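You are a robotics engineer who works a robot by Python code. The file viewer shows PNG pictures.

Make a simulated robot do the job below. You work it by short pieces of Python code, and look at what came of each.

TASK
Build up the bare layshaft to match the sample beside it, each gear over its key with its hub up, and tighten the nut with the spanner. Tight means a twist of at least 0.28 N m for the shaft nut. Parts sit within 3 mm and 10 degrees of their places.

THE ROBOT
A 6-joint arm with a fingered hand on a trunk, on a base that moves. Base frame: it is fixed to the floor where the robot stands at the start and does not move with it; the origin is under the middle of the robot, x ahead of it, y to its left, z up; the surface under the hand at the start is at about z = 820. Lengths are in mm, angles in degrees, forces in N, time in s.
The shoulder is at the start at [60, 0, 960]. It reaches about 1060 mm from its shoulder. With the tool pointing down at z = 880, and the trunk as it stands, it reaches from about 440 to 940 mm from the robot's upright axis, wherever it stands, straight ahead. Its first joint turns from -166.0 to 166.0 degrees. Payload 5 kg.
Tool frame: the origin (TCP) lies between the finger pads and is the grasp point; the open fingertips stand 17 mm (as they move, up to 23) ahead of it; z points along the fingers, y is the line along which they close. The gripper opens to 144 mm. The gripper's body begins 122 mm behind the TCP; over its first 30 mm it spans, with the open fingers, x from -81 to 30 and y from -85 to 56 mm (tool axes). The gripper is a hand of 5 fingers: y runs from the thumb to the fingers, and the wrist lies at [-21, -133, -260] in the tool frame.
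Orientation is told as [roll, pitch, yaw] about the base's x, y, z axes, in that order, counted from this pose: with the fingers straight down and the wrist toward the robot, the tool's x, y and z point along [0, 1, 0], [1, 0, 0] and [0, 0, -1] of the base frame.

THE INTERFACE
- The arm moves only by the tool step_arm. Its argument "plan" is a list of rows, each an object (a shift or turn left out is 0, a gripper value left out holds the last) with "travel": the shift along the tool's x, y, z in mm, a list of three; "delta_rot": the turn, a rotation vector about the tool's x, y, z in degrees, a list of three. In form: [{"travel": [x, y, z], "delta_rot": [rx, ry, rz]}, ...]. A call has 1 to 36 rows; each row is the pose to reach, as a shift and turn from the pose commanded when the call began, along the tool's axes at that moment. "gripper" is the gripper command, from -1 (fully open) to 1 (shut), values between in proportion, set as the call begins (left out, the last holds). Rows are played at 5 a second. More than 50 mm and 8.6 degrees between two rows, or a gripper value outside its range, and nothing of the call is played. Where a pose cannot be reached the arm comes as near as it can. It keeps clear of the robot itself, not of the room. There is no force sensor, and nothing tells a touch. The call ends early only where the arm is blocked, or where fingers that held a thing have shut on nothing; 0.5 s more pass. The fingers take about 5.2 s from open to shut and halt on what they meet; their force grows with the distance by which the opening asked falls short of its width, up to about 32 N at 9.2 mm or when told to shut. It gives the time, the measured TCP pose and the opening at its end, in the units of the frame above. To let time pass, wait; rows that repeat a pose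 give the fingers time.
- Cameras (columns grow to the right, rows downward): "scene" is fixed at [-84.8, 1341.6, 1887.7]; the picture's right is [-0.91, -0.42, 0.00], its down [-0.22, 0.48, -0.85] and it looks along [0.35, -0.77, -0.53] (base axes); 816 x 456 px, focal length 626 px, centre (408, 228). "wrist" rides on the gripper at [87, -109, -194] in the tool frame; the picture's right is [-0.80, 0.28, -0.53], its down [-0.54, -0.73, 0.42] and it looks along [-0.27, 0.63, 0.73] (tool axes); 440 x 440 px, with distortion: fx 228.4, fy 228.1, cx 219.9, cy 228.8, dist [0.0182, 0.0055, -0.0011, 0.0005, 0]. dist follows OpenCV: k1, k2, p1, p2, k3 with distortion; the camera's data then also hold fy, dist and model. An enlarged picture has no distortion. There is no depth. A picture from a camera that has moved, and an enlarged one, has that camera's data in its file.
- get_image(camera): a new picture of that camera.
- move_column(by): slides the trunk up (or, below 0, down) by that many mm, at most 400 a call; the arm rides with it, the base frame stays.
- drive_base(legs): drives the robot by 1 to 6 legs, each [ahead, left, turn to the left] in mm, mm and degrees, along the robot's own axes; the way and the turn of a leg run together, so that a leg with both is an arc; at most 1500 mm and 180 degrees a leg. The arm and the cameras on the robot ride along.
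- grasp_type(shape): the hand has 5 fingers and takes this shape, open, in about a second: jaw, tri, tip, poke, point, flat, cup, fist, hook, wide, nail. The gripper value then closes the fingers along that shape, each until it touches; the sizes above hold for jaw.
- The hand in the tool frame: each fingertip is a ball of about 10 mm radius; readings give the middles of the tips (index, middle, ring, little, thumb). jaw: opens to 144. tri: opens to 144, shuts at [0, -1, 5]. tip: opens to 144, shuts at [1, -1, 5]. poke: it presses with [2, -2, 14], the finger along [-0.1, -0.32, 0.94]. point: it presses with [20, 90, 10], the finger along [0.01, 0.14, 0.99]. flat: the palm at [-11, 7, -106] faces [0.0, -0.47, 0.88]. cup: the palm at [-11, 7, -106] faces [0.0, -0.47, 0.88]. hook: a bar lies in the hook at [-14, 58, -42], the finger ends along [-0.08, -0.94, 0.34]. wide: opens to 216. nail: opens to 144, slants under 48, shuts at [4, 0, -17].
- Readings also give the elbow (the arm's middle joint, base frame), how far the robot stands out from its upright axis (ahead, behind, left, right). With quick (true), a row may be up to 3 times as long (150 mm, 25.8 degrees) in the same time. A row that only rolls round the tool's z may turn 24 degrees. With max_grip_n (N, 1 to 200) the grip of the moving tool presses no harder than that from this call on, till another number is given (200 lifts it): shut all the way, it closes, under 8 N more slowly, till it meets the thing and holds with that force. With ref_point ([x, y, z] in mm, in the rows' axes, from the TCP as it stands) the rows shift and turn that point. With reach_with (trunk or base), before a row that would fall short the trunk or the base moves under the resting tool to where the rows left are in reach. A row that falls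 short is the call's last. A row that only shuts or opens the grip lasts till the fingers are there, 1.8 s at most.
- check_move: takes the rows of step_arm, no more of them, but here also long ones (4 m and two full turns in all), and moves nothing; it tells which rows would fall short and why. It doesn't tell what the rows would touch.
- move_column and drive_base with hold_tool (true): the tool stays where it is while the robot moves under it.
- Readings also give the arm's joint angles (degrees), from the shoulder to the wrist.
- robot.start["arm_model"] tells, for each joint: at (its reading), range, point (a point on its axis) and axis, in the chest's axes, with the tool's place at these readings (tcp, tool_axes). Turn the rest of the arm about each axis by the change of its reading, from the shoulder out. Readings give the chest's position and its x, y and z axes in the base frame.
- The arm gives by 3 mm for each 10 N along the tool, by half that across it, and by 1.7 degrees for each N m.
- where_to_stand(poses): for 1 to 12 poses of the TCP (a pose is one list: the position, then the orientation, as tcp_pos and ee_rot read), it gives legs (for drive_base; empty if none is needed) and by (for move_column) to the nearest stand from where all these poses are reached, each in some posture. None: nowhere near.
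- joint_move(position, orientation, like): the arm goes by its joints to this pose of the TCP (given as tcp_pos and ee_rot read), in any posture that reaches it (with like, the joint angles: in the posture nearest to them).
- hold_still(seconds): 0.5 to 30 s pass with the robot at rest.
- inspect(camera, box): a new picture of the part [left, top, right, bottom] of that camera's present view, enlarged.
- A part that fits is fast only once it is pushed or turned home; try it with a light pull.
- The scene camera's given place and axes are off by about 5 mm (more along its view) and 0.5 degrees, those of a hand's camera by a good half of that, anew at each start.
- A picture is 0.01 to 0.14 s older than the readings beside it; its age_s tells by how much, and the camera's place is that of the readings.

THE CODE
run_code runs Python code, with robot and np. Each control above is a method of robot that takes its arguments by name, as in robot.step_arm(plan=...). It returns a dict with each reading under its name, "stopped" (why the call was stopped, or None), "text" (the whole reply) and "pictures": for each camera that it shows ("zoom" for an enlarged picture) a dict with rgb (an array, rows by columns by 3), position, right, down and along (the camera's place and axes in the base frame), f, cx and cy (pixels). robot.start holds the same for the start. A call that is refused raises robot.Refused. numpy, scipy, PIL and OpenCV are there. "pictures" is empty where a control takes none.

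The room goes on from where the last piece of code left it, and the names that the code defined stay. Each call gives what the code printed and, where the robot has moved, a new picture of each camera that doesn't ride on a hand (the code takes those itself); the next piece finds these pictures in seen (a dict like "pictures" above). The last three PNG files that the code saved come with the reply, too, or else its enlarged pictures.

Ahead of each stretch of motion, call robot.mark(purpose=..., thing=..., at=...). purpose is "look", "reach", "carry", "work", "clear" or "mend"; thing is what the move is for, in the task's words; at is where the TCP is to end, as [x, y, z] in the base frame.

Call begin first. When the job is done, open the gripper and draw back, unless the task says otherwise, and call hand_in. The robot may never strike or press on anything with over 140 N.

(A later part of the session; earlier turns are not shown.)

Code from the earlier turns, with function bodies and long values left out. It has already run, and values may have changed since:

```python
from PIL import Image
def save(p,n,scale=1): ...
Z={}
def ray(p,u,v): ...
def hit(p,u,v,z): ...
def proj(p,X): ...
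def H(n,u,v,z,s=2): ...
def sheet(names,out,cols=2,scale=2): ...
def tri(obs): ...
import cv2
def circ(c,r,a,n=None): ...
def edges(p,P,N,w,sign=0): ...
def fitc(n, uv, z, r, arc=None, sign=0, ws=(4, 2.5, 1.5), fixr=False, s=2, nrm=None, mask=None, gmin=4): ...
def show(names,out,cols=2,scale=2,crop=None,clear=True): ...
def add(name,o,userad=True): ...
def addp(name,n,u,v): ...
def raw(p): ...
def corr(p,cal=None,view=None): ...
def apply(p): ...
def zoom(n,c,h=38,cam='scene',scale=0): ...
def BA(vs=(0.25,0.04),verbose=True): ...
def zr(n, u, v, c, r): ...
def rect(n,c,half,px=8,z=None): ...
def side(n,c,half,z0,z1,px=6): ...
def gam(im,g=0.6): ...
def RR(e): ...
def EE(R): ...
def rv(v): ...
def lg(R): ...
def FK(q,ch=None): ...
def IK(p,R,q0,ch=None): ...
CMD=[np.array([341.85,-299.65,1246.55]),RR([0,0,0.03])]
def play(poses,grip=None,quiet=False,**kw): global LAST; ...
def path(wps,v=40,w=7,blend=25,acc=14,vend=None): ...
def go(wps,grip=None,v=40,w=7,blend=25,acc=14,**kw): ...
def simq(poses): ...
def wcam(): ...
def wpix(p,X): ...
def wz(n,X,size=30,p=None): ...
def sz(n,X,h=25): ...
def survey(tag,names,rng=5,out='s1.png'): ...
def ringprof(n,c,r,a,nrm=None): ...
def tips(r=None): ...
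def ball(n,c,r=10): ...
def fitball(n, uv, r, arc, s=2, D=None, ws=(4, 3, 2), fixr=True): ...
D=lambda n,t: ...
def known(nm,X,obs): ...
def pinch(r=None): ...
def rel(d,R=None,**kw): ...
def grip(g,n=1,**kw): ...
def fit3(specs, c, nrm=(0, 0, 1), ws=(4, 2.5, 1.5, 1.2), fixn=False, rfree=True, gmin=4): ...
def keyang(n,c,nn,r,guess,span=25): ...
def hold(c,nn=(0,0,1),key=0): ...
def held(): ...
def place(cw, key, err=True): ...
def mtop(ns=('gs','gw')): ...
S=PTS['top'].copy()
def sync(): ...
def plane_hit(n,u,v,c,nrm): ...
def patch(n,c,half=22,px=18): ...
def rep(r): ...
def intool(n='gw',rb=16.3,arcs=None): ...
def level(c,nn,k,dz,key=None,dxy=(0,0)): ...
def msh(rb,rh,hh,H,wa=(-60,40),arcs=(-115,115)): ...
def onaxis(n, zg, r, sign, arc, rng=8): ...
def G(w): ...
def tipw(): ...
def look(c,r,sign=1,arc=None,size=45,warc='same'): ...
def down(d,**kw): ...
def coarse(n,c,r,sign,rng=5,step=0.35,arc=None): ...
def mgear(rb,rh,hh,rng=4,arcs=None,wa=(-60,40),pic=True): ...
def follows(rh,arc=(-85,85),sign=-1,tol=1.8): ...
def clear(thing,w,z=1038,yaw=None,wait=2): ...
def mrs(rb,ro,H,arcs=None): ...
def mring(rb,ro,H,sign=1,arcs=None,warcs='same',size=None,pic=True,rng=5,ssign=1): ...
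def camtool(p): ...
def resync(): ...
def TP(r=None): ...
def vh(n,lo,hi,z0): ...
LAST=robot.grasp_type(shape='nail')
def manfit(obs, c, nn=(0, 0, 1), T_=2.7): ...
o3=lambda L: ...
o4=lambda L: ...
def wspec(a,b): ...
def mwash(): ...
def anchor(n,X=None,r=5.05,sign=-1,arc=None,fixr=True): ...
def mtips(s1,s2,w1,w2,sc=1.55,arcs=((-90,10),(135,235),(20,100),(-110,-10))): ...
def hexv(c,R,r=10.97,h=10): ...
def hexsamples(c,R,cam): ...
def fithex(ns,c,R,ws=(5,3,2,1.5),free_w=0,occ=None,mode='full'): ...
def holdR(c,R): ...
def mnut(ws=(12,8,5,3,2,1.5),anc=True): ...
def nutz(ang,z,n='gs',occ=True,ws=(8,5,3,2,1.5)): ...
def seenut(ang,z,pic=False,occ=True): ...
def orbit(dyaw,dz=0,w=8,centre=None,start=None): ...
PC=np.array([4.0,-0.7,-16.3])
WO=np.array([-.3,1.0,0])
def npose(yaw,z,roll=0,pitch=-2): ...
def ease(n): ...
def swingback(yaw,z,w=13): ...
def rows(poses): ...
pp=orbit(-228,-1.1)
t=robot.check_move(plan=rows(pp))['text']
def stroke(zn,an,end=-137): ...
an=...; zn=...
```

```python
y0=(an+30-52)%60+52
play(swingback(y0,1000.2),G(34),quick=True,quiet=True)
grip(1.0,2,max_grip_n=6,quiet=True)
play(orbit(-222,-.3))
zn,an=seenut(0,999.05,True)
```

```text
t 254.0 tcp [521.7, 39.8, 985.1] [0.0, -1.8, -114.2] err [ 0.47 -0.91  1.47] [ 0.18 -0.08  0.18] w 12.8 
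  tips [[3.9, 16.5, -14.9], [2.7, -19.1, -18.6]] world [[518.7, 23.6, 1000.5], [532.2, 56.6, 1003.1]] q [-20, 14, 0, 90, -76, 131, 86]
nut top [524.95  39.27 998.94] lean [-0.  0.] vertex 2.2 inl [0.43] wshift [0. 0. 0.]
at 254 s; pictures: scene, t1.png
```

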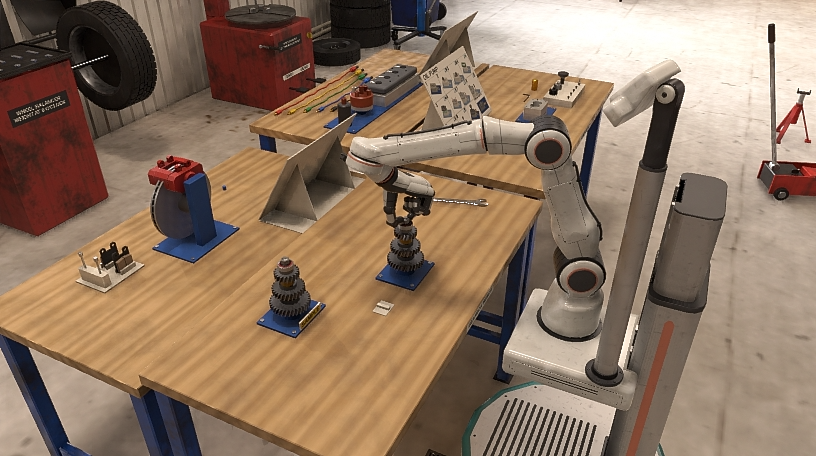

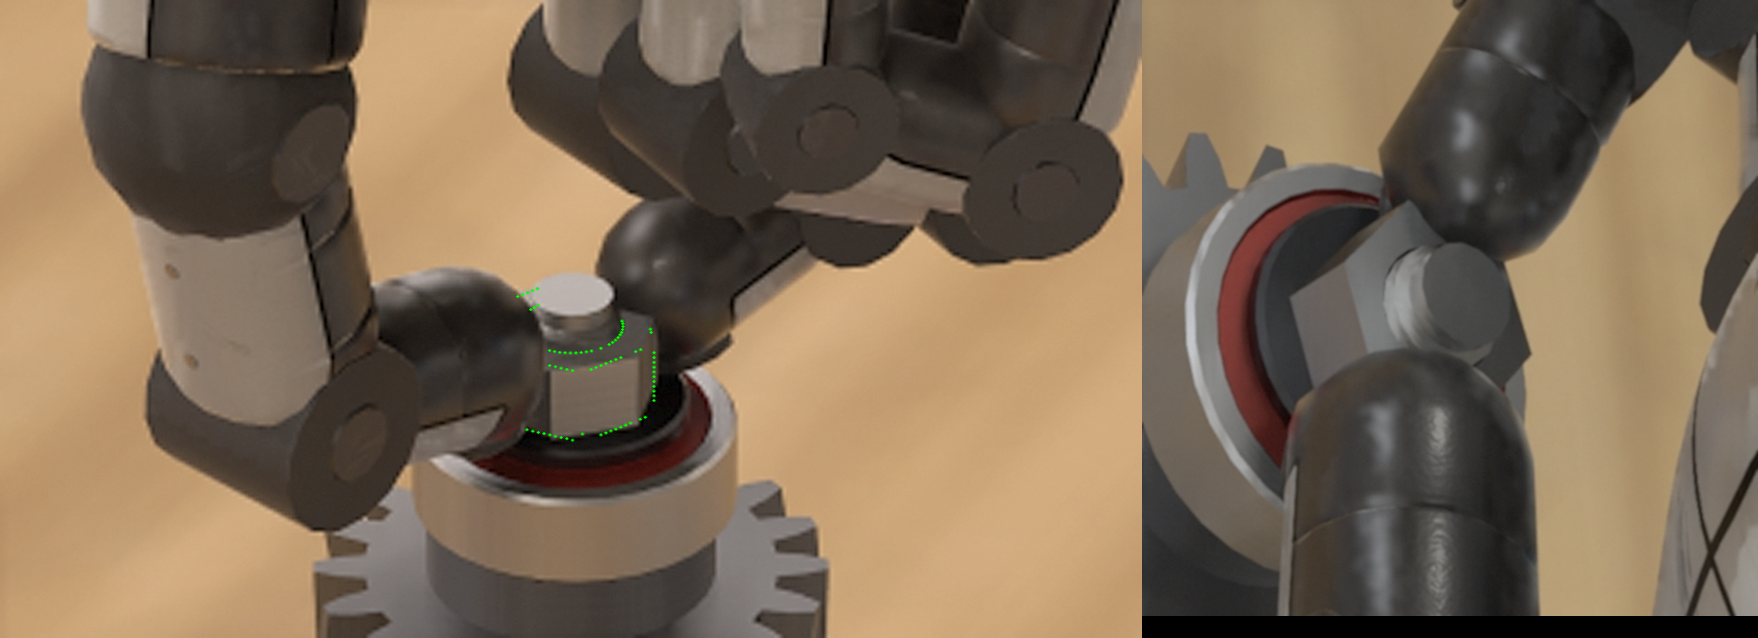

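```python
zn,an=seenut(41,999.0)
play(orbit(-24,0,w=5))
for a0 in(18,28,38): zn,an=seenut(a0,998.9)
wz('gw',[S[0],S[1],1000],28);Z['gw']['rgb']=gam(Z['gw']['rgb'],.75);Z['gs']['draw']=[];show(['gs','gw'],'t1.png',2,1.5)
```

```text
nut top [524.95  39.27 999.  ] lean [0. 0.] vertex 42.0 inl [0.8] wshift [0. 0. 0.]
t 255.7 tcp [522.1, 41.4, 983.8] [0.3, -1.9, -138.3] err [-0.04 -0.7   0.17] [-0.16 -0.27  0.09] w 13.0 
  tips [[4.7, 16.1, -14.9], [3.0, -19.5, -18.4]] world [[513.5, 27.6, 999.2], [539.0, 52.6, 1001.6]] q [-15, 21, 0, 80, -81, 151, 89]
nut top [524.95  39.27 998.91] lean [-0.  0.] vertex 20.8 inl [0.77] wshift [0. 0. 0.]
nut top [524.95  39.27 998.91] lean [-0.  0.] vertex 20.8 inl [0.77] wshift [0. 0. 0.]
nut top [524.95  39.27 998.89] lean [-0.  0.] vertex 20.8 inl [0.76] wshift [0. 0. 0.]
at 256 s; pictures: scene, t1.png
```

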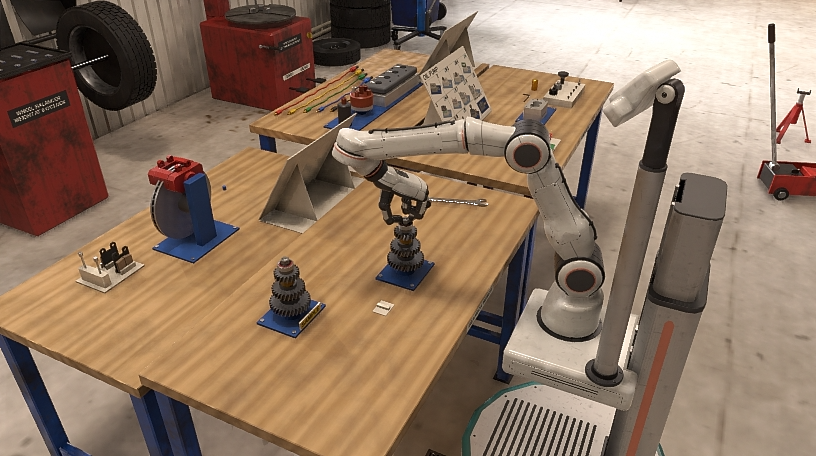

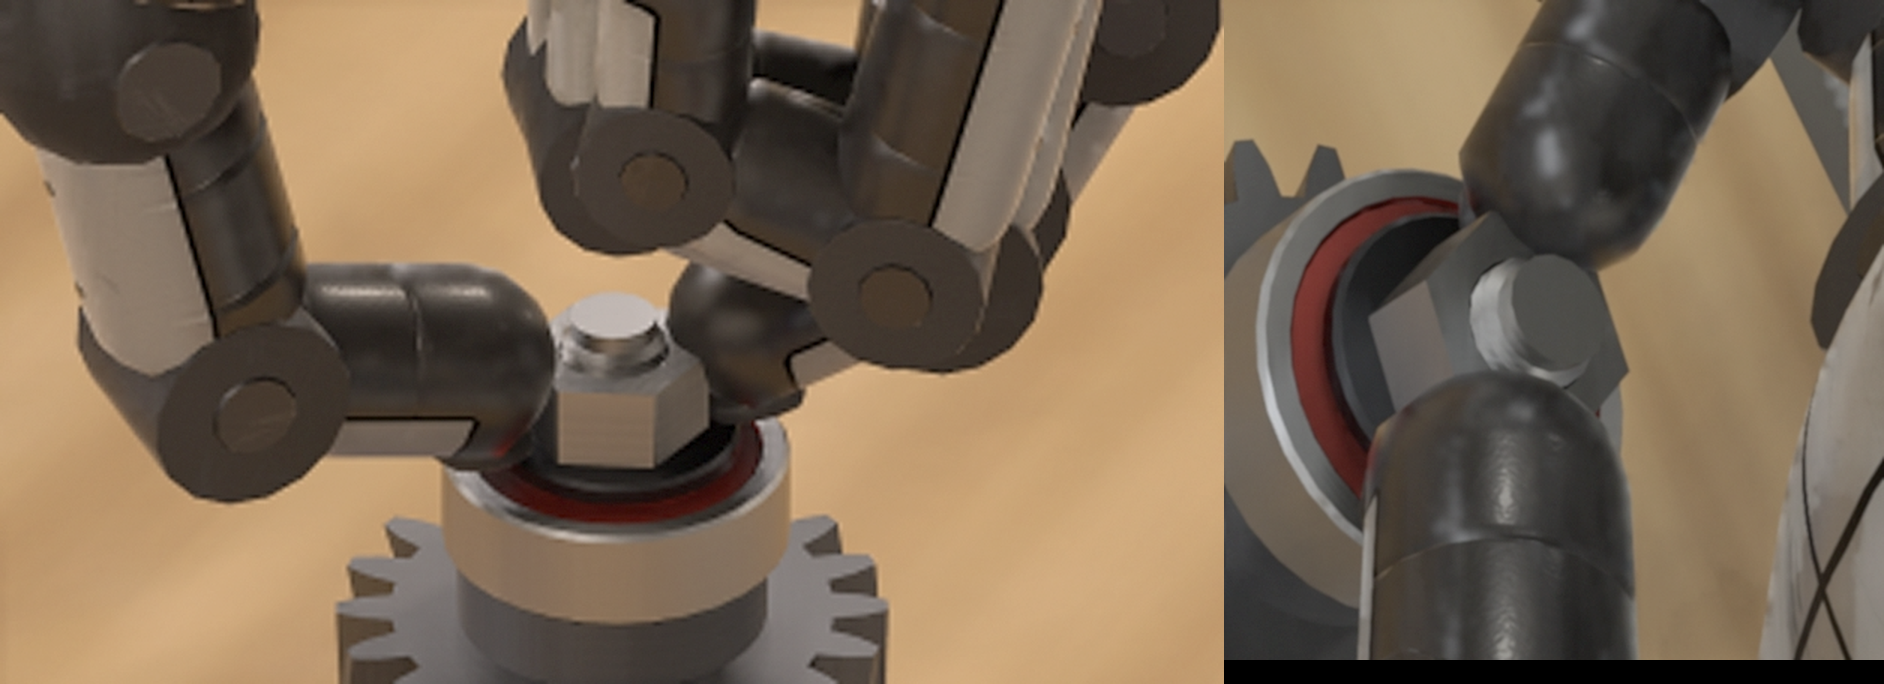

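```python
sz('p1',[600,-370,828],14.5);sz('p2',[490,-402,828],14.5)
show(['p1'],'t1.png',1,2);show(['p2'],'t2.png',1,2)
im=np.ascontiguousarray(rect('w_span',[545,-386,830.5],130,7)[560:1260])
for x in range(420,680,10): cv2.line(im,((x-415)*7,0),((x-415)*7,15),(255,255,255),1);cv2.putText(im,str(x),((x-415)*7-12,30),0,.4,(255,255,255),1)
Image.fromarray(im).save('t3.png')
```

```text
at 256 s; pictures: t1.png, t2.png, t3.png
```

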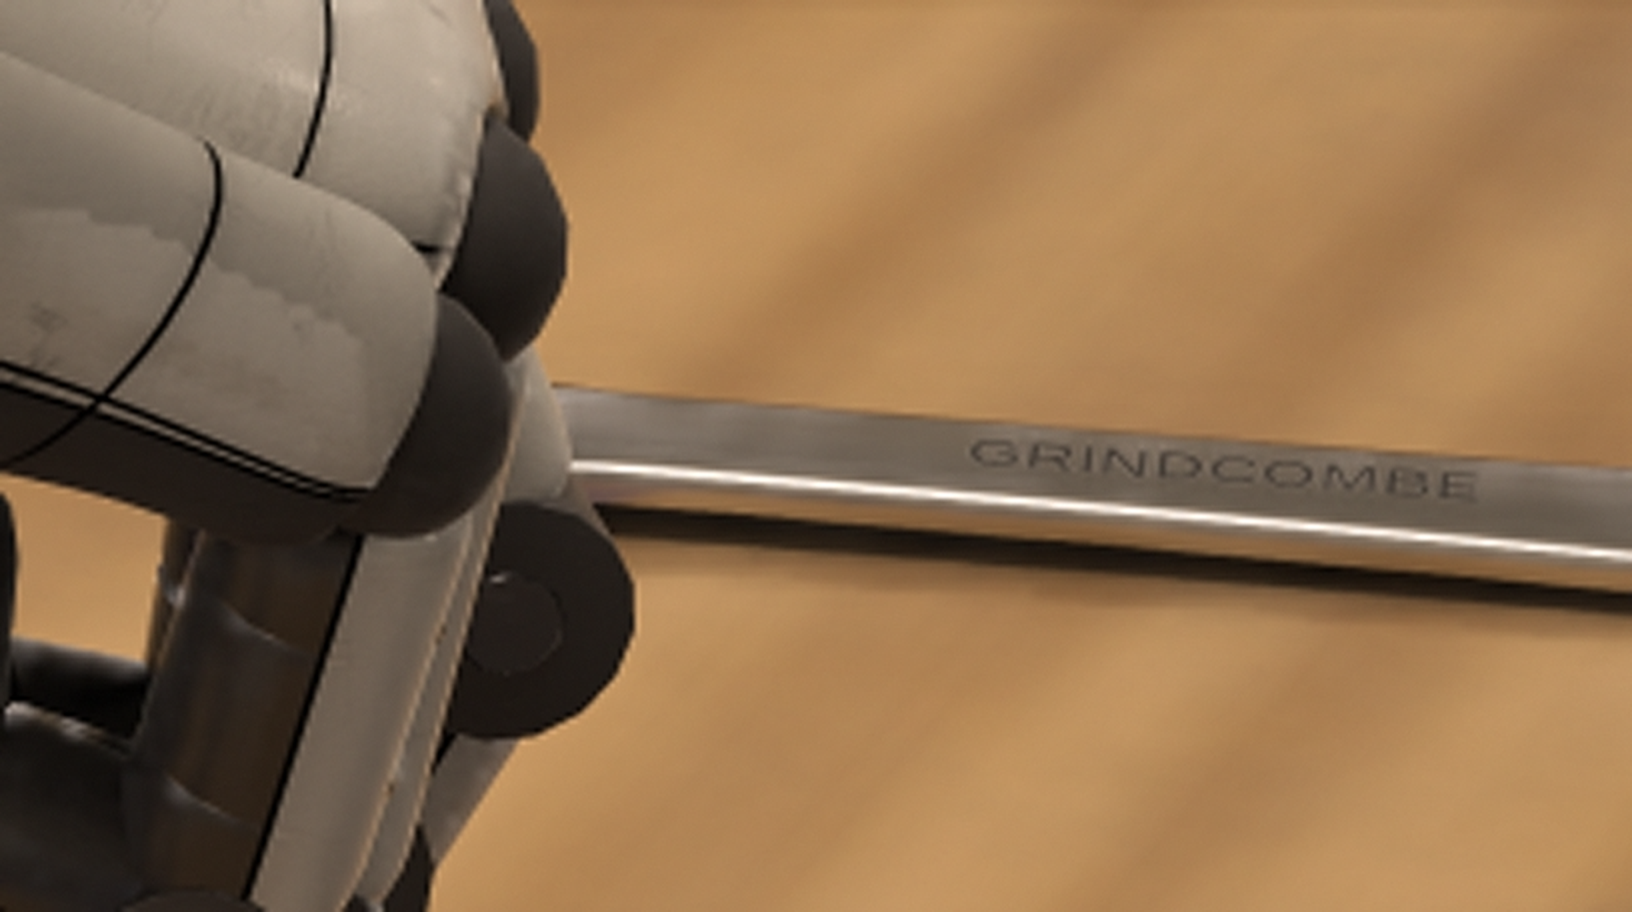

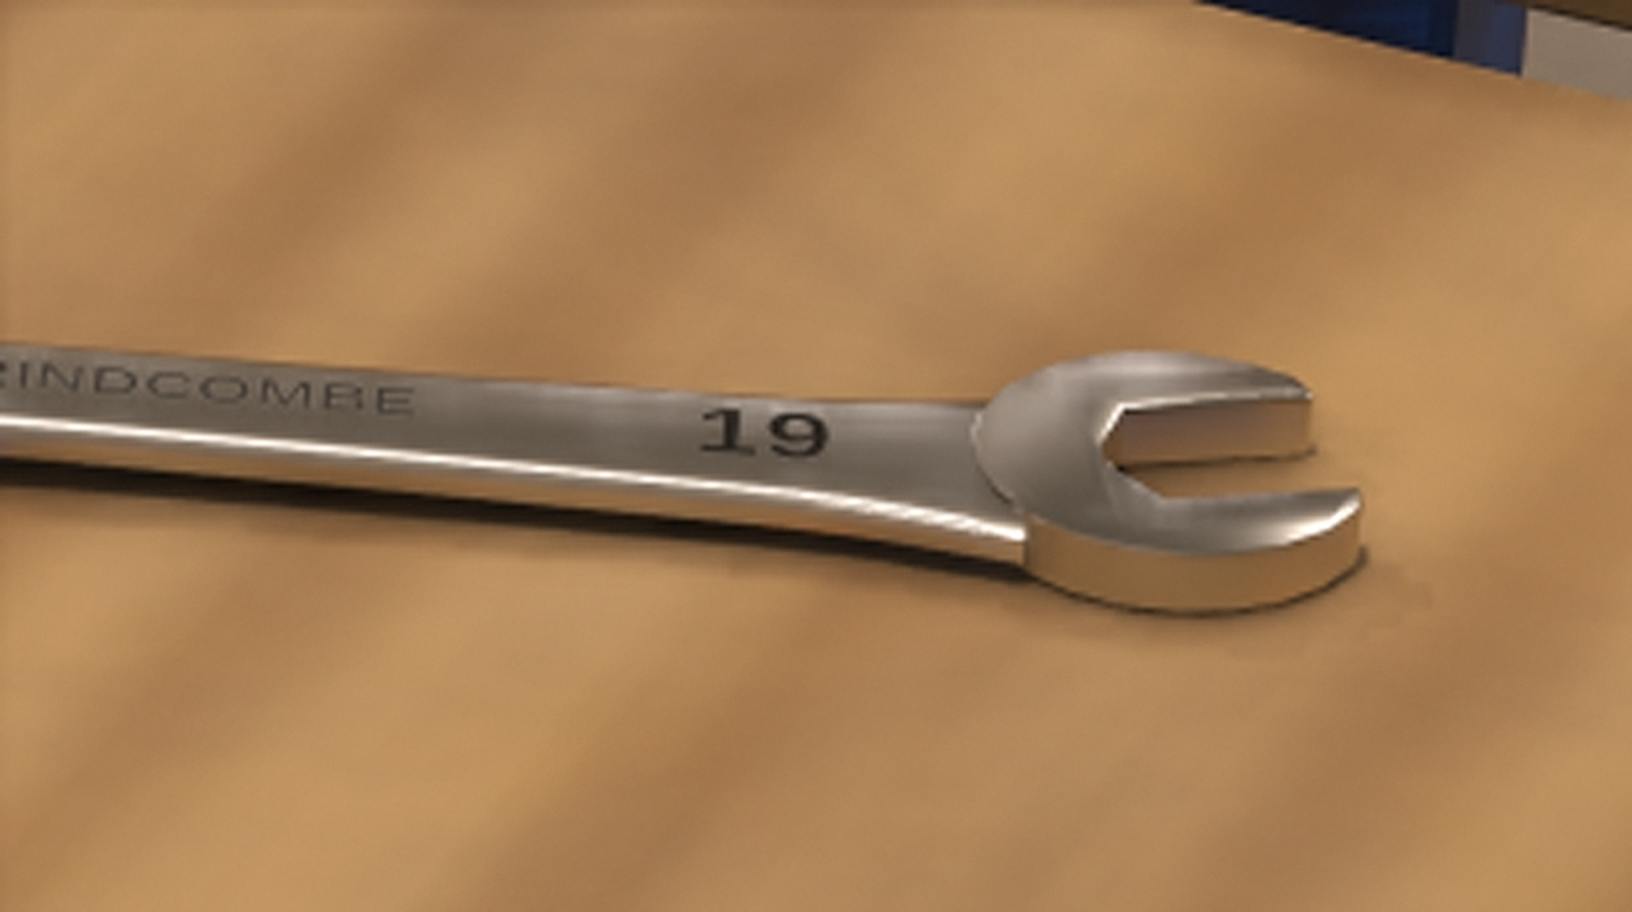

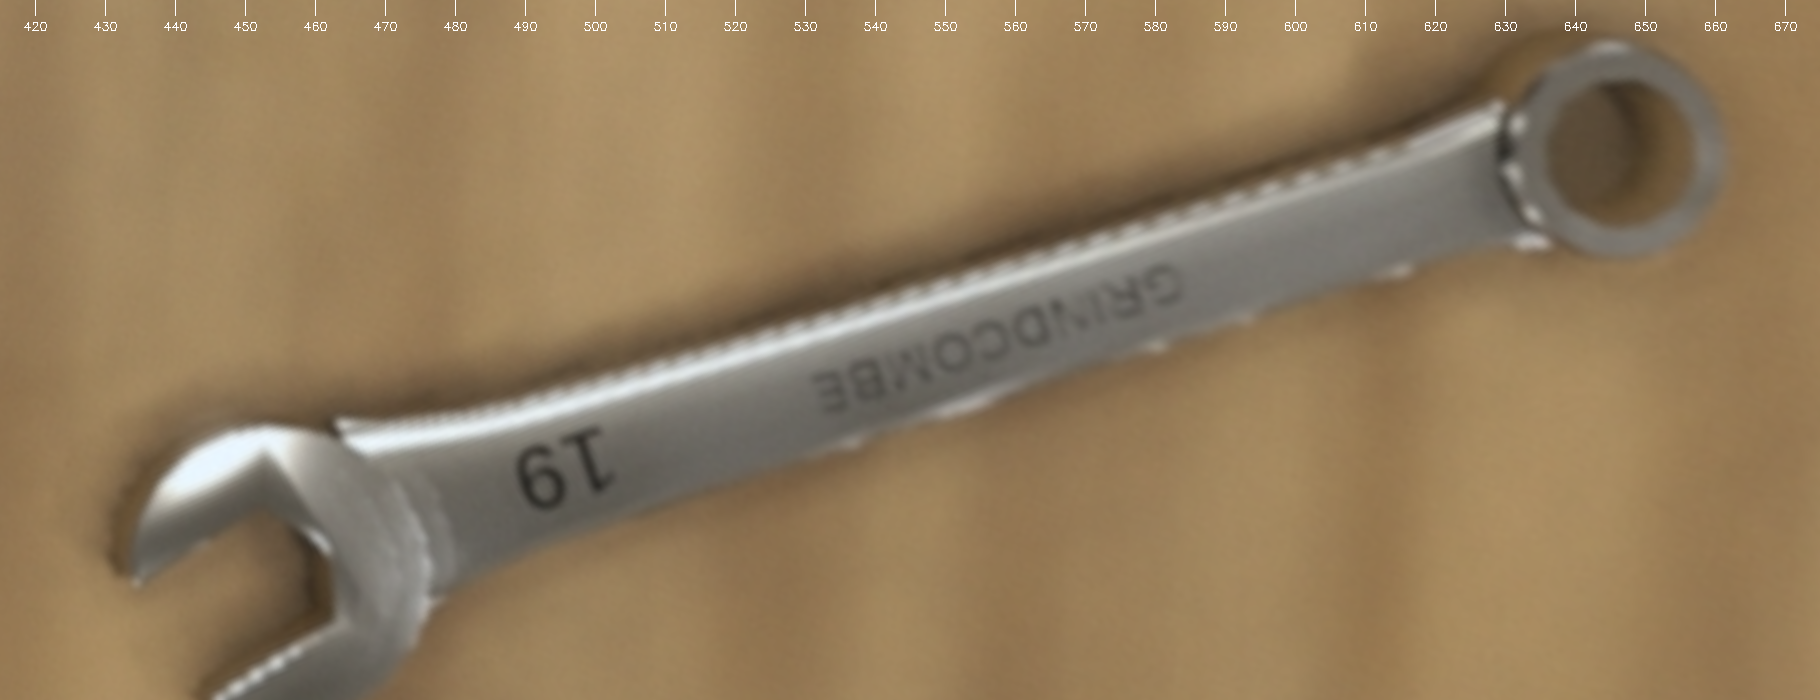

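```python
robot.mark(purpose='clear',thing='nut',at=[522,42,1020])
play([(CMD[0].copy(),CMD[1].copy())]*2+path([(CMD[0]+[0,0,36],CMD[1])],v=20),G(29),quiet=True)
zn,an=seenut(20.8,998.9,occ=False)
GP=np.array([549.5,-386.3,829]);Rs=RR([0,-2,-73.4]);ps=GP*[1,1,0]+[0,0,858]-Rs@PC
robot.mark(purpose='reach',thing='spanner',at=[546,-388,816])
pp=path([([542,-320,975],[0,-2,-85]),(ps+[0,0,50],Rs),(ps,Rs,18)],v=38,blend=28);simq(pp)
play(pp)
T=tipw();sz('n1',T.mean(0)-[0,0,14],14.5);wz('n2',T.mean(0)-[0,0,14],48);wz('n3',[640,-358,830],35);sz('n4',[548,-386,828],27)
for t in T: ball('n1',t,9.8);ball('n2',t,9.8)
for n in('n1','n2'): Z[n]['rgb']=gam(Z[n]['rgb'],.7)
show(['n1','n2'],'t1.png',2,1.55);show(['n4','n3'],'t2.png',2,1.55)
```

```text
nut top [524.95  39.27 998.94] lean [0. 0.] vertex 19.1 inl [0.74] wshift [0. 0. 0.]
rows 19 end q [ 31.  16.   0. 108. -58.  41.  66.] margin 0 max step 10.2
t 262.8 tcp [546.7, -389.5, 840.4] [-0.3, -2.0, -73.4] err [ 0.67 -0.84 -1.33] [-0.09  0.29 -0.01] w 30.1 
  tips [[3.1, 25.0, -16.0], [2.2, -25.7, -18.6]] world [[556.7, -412.0, 857.2], [541.4, -363.6, 858.1]] q [31, 16, 0, 108, -58, 41, 66]
at 263 s; pictures: scene, t1.png, t2.png
```

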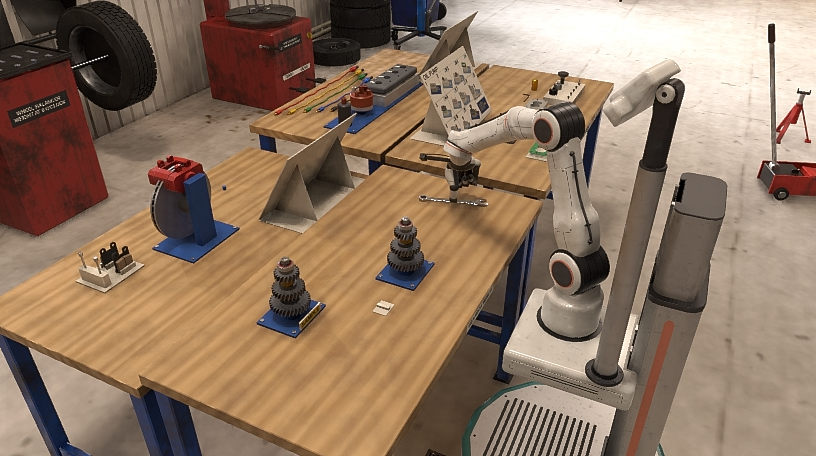

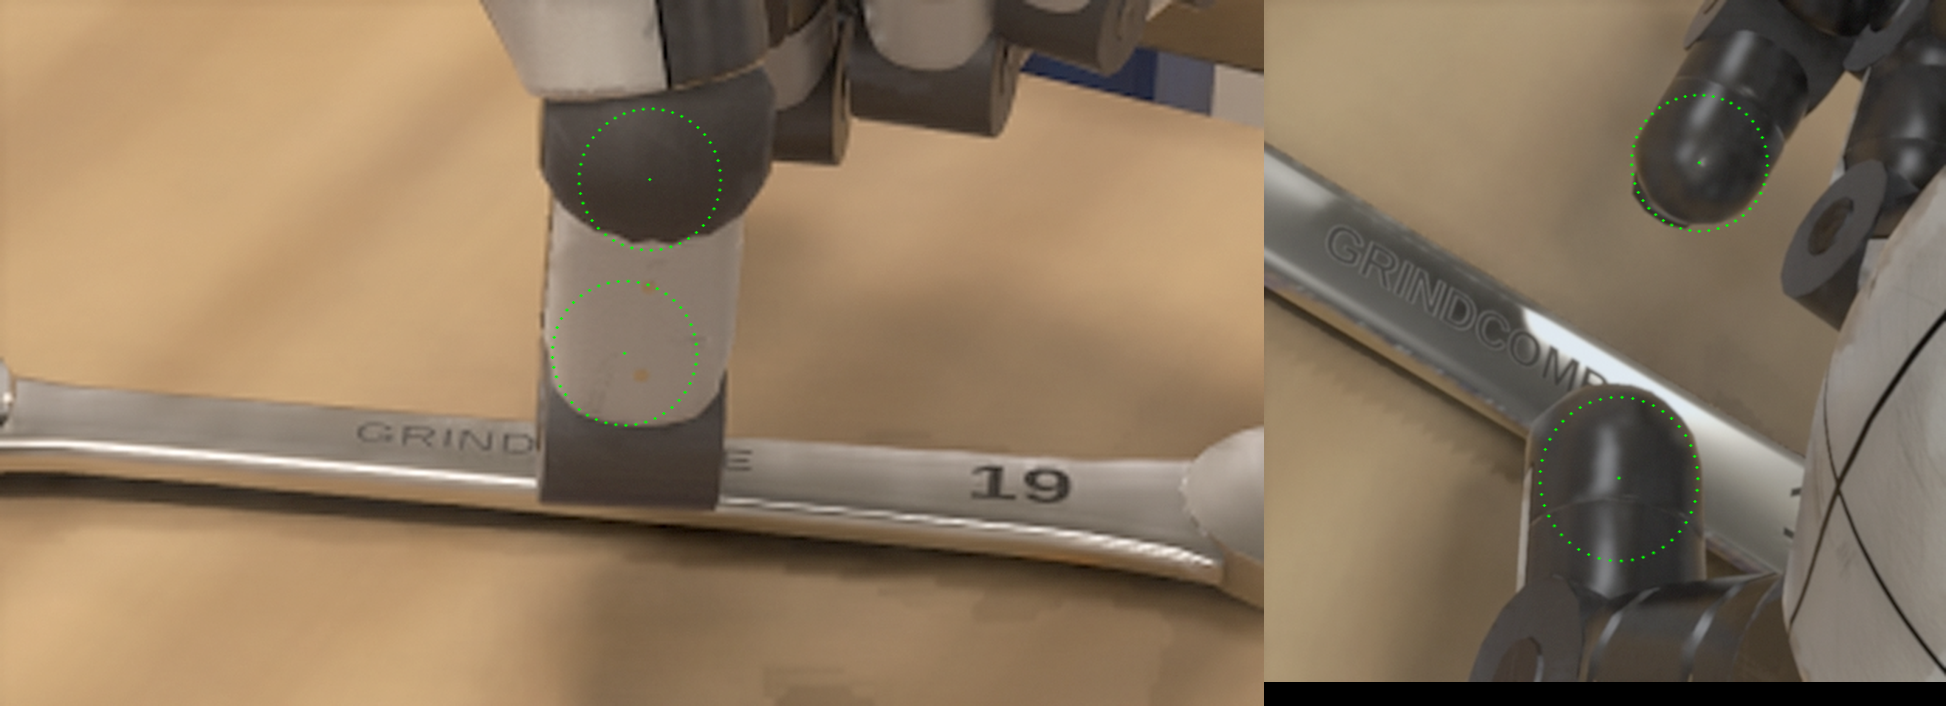

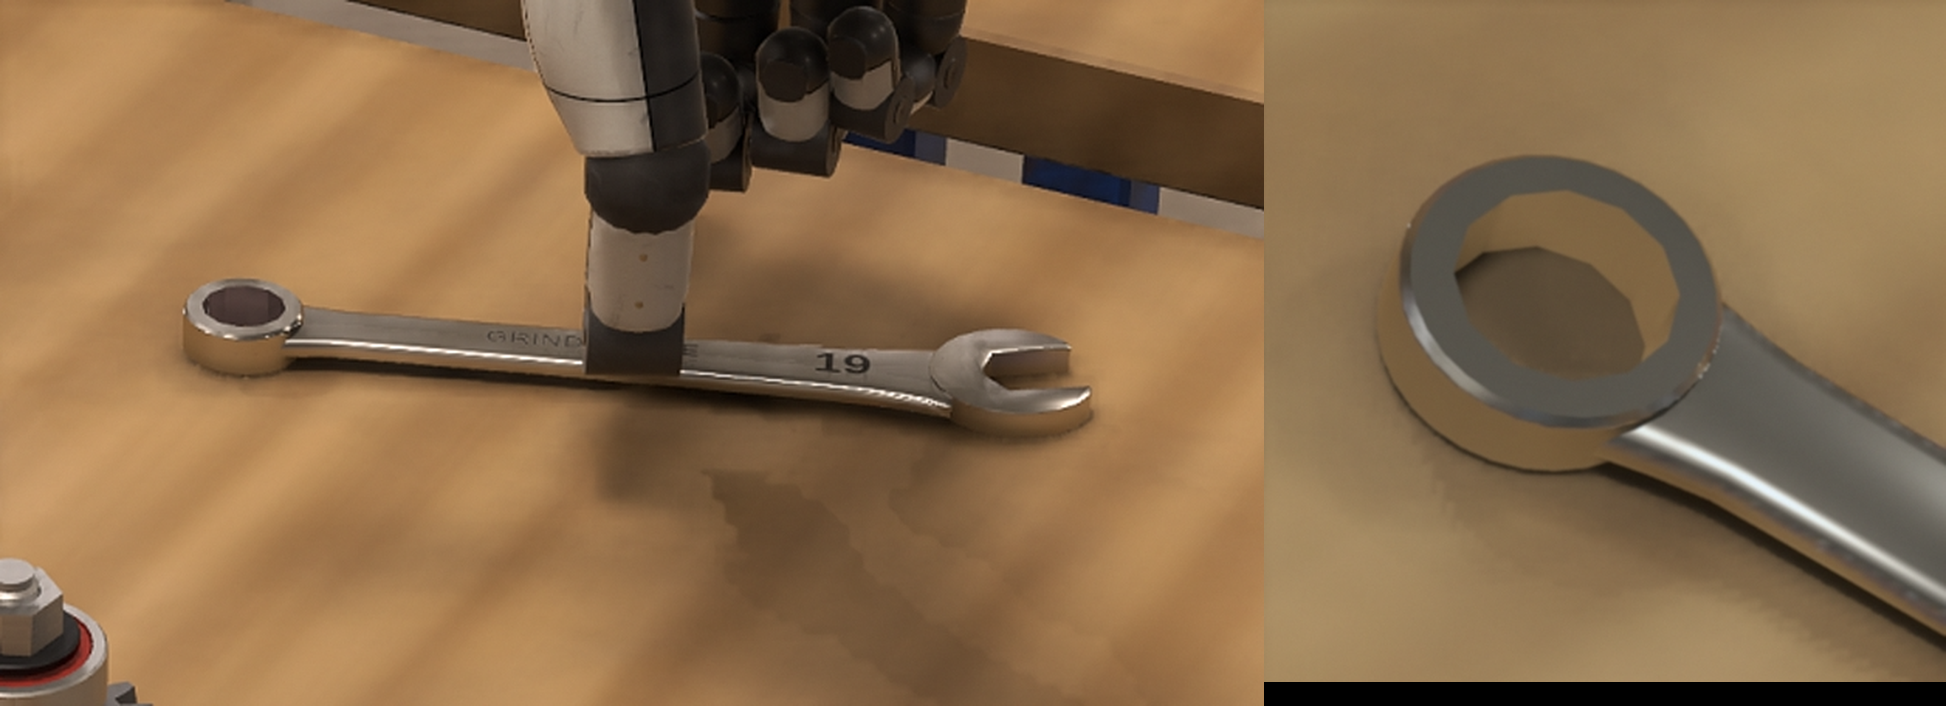

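```python
print(vh('p2',(1311,455),(1311,393),820.3),vh('p2',(1190,612),(1190,551),820.4),vh('n4',(243*2/1.55,376*2/1.55),(243*2/1.55,337*2/1.55),820.3))
o1=fitc('n4',(245,305),833,10.7,sign=1,s=1.55,ws=(3,2));o2=fitc('n3',(1567-1264,284),833,10.7,sign=0,s=1.55,ws=(5,3));print(o1['c'],o1['r'],o2['c'],o2['r'])
RG=o1['c'];anchor('n3',RG,10.75,0)
JP=np.array([H('p2',*q,828.4) for q in[(1311,395),(1122,405),(1100,446),(1165,501),(1360,488)]]);print(JP)
d1=JP[0]-JP[1];d2=JP[4]-JP[3];print([np.degrees(np.arctan2(d[1],d[0]))%360 for d in(d1,d2)],np.linalg.norm(JP[1]-JP[3]),np.linalg.norm(JP[0]-JP[4]))
def rectd(n,c,ang,L,W,px,z):
    e=np.array([np.cos(np.radians(ang)),np.sin(np.radians(ang)),0]);f=np.array([-e[1],e[0],0]);u=(np.arange((L[1]-L[0])*px)+.5)/px+L[0];v=W-(np.arange(2*W*px)+.5)/px
    X=np.r_[c[:2],0]+u[None,:,None]*e+v[:,None,None]*f;X[...,2]=z[0]+z[1]*u[None,:]
    uv=proj(Z[n],X).astype(np.float32)-.5;im=np.ascontiguousarray(cv2.remap(Z[n]['rgb'],uv[...,0],uv[...,1],cv2.INTER_CUBIC))
    for k in(-8,0,8): im[int((W-k)*px),::5]=(0,255,0)
    for k in range(-100,101,20): im[::5,int((k-L[0])*px)]=(0,255,0)
    return im
Image.fromarray(np.vstack([rectd(n,GP,16.6,(-120,120),24,8,(828.6,.011)) for n in('mid','w_span','n2','n3')])).save('t1.png')
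a=fitball('n2',(1700-1264,160),9.4,(20,100),1.55,D('n2',T[0]));b=fitball('n2',(1613-1264,470),10.5,(-110,-10),1.55,D('n2',T[1]))
m=(H('n2',*a,858)+H('n2',*b,858.4))/2;print(m,m-GP,CMD[1].T@(m-GP))
```

```text
(array([ 446.1 , -437.67,  820.3 ]), np.float64(827.955963749524)) (array([ 446.78, -400.39,  820.4 ]), np.float64(827.872140382209)) (array([ 639.38, -344.42,  820.3 ]), np.float64(831.9211046108114))
[ 644.95 -357.16  833.  ] 10.657558795913621 [ 646.04 -358.16  833.  ] 10.671985646221707
anchor [-0.94  0.68 -0.61] inl 0.42
[[ 446.24 -436.36  828.4 ]
 [ 463.9  -425.64  828.4 ]
 [ 463.08 -416.32  828.4 ]
 [ 452.89 -408.22  828.4 ]
 [ 435.   -419.71  828.4 ]]
[np.float64(211.26452421164458), np.float64(212.71790970769794)] 20.60895967097486 20.08959202231748
n2 [564.74 204.78] 9.4 1.0
n2 [452.62 607.01] 10.5 1.0
[ 547.82 -387.08  858.2 ] [-1.68 -0.78 29.2 ] [ -1.83   1.29 -29.17]
at 263 s; pictures: t1.png
```

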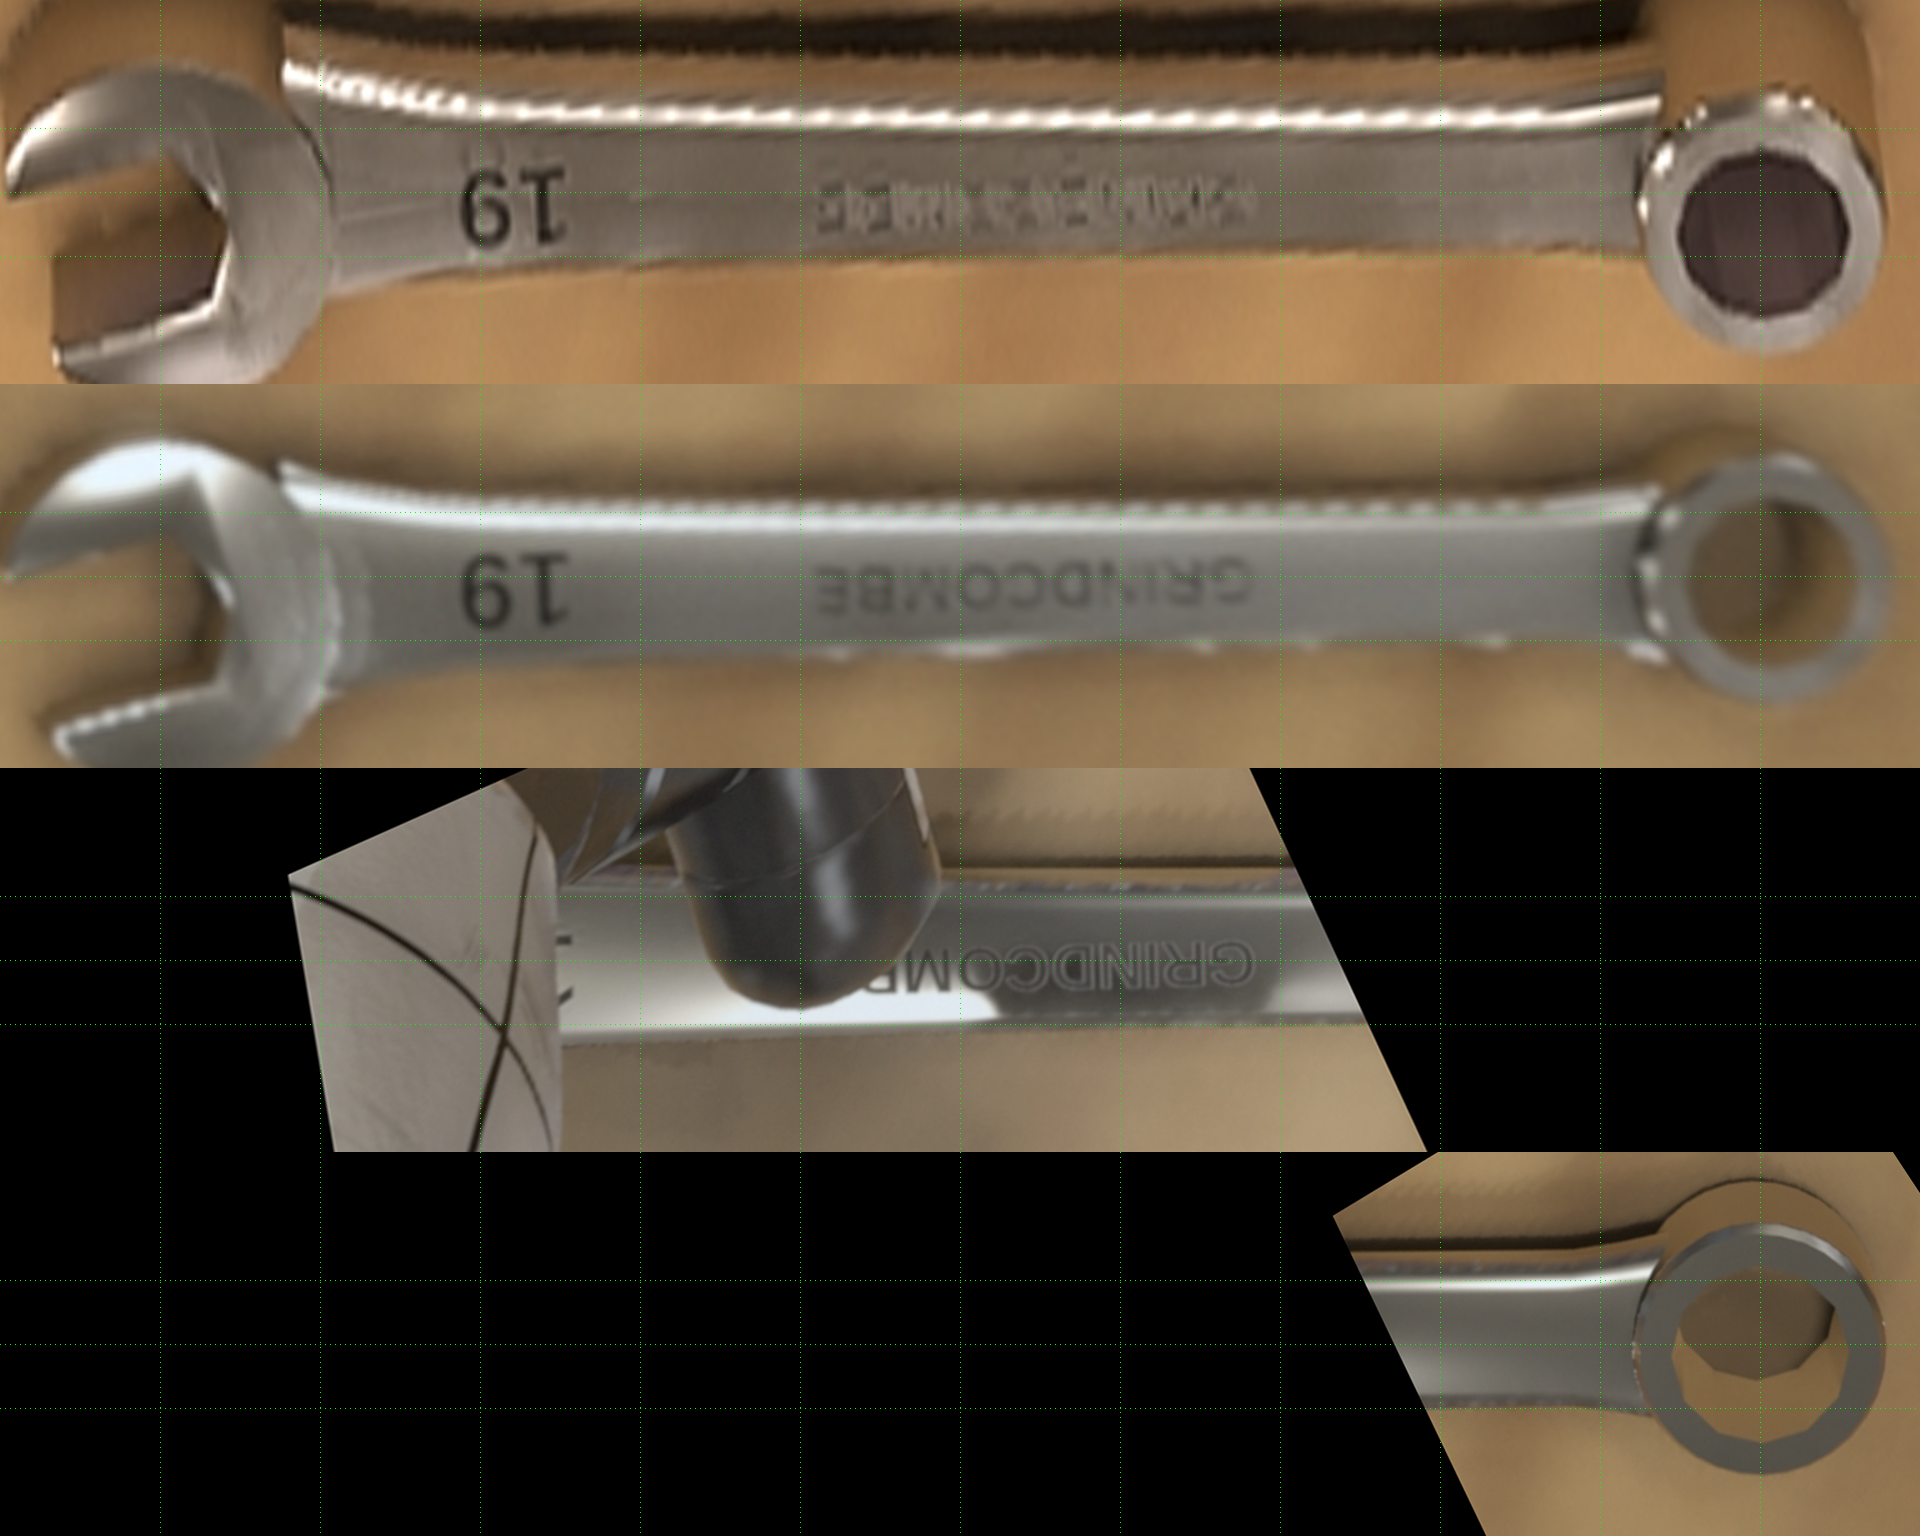

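```python
down(CMD[1]@np.array([0,-.9,0])+[0,0,-25.6])
grip(1.0,5,max_grip_n=15)
sz('n1',[548,-386,828],27);wz('n2',GP,35)
robot.mark(purpose='carry',thing='spanner',at=[565,131,985])
C0=(CMD[0].copy(),CMD[1].copy())
rel([0,0,12],v=4,acc=4)
sz('n3',[548,-386,828],27);wz('n4',GP+[0,0,10],35)
show(['n1','n2','n3','n4'],'t1.png',2,1.5)
```

```text
t 264.0 tcp [547.1, -387.6, 815.5] [-0.3, -2.0, -73.4] err [ 1.33  0.2  -0.6 ] [-0.09  0.29 -0.01] w 30.1 
  tips [[3.1, 25.0, -16.0], [2.2, -25.7, -18.6]] world [[557.1, -410.1, 832.3], [541.8, -361.7, 833.2]] q [31, 18, 0, 109, -61, 39, 71]
t 266.4 tcp [547.3, -388.1, 815.8] [-0.1, -2.1, -73.4] err [ 1.53 -0.3  -0.3 ] [-0.12  0.07 -0.  ] w 12.0 
  tips [[4.3, 14.6, -16.3], [2.7, -20.7, -18.1]] world [[555.4, -400.3, 832.6], [543.8, -366.9, 833.1]] q [31, 18, 0, 109, -61, 38, 71]
t 268.3 tcp [545.5, -387.4, 828.3] [-0.1, -2.1, -73.4] err [-0.27  0.4   0.2 ] [-0.12  0.07 -0.  ] w 9.7 
  tips [[3.8, 15.3, -15.0], [4.5, -19.1, -16.6]] world [[553.4, -400.4, 843.8], [544.2, -367.2, 844.2]] q [31, 16, 0, 109, -60, 40, 69]
at 268 s; pictures: scene, t1.png
```

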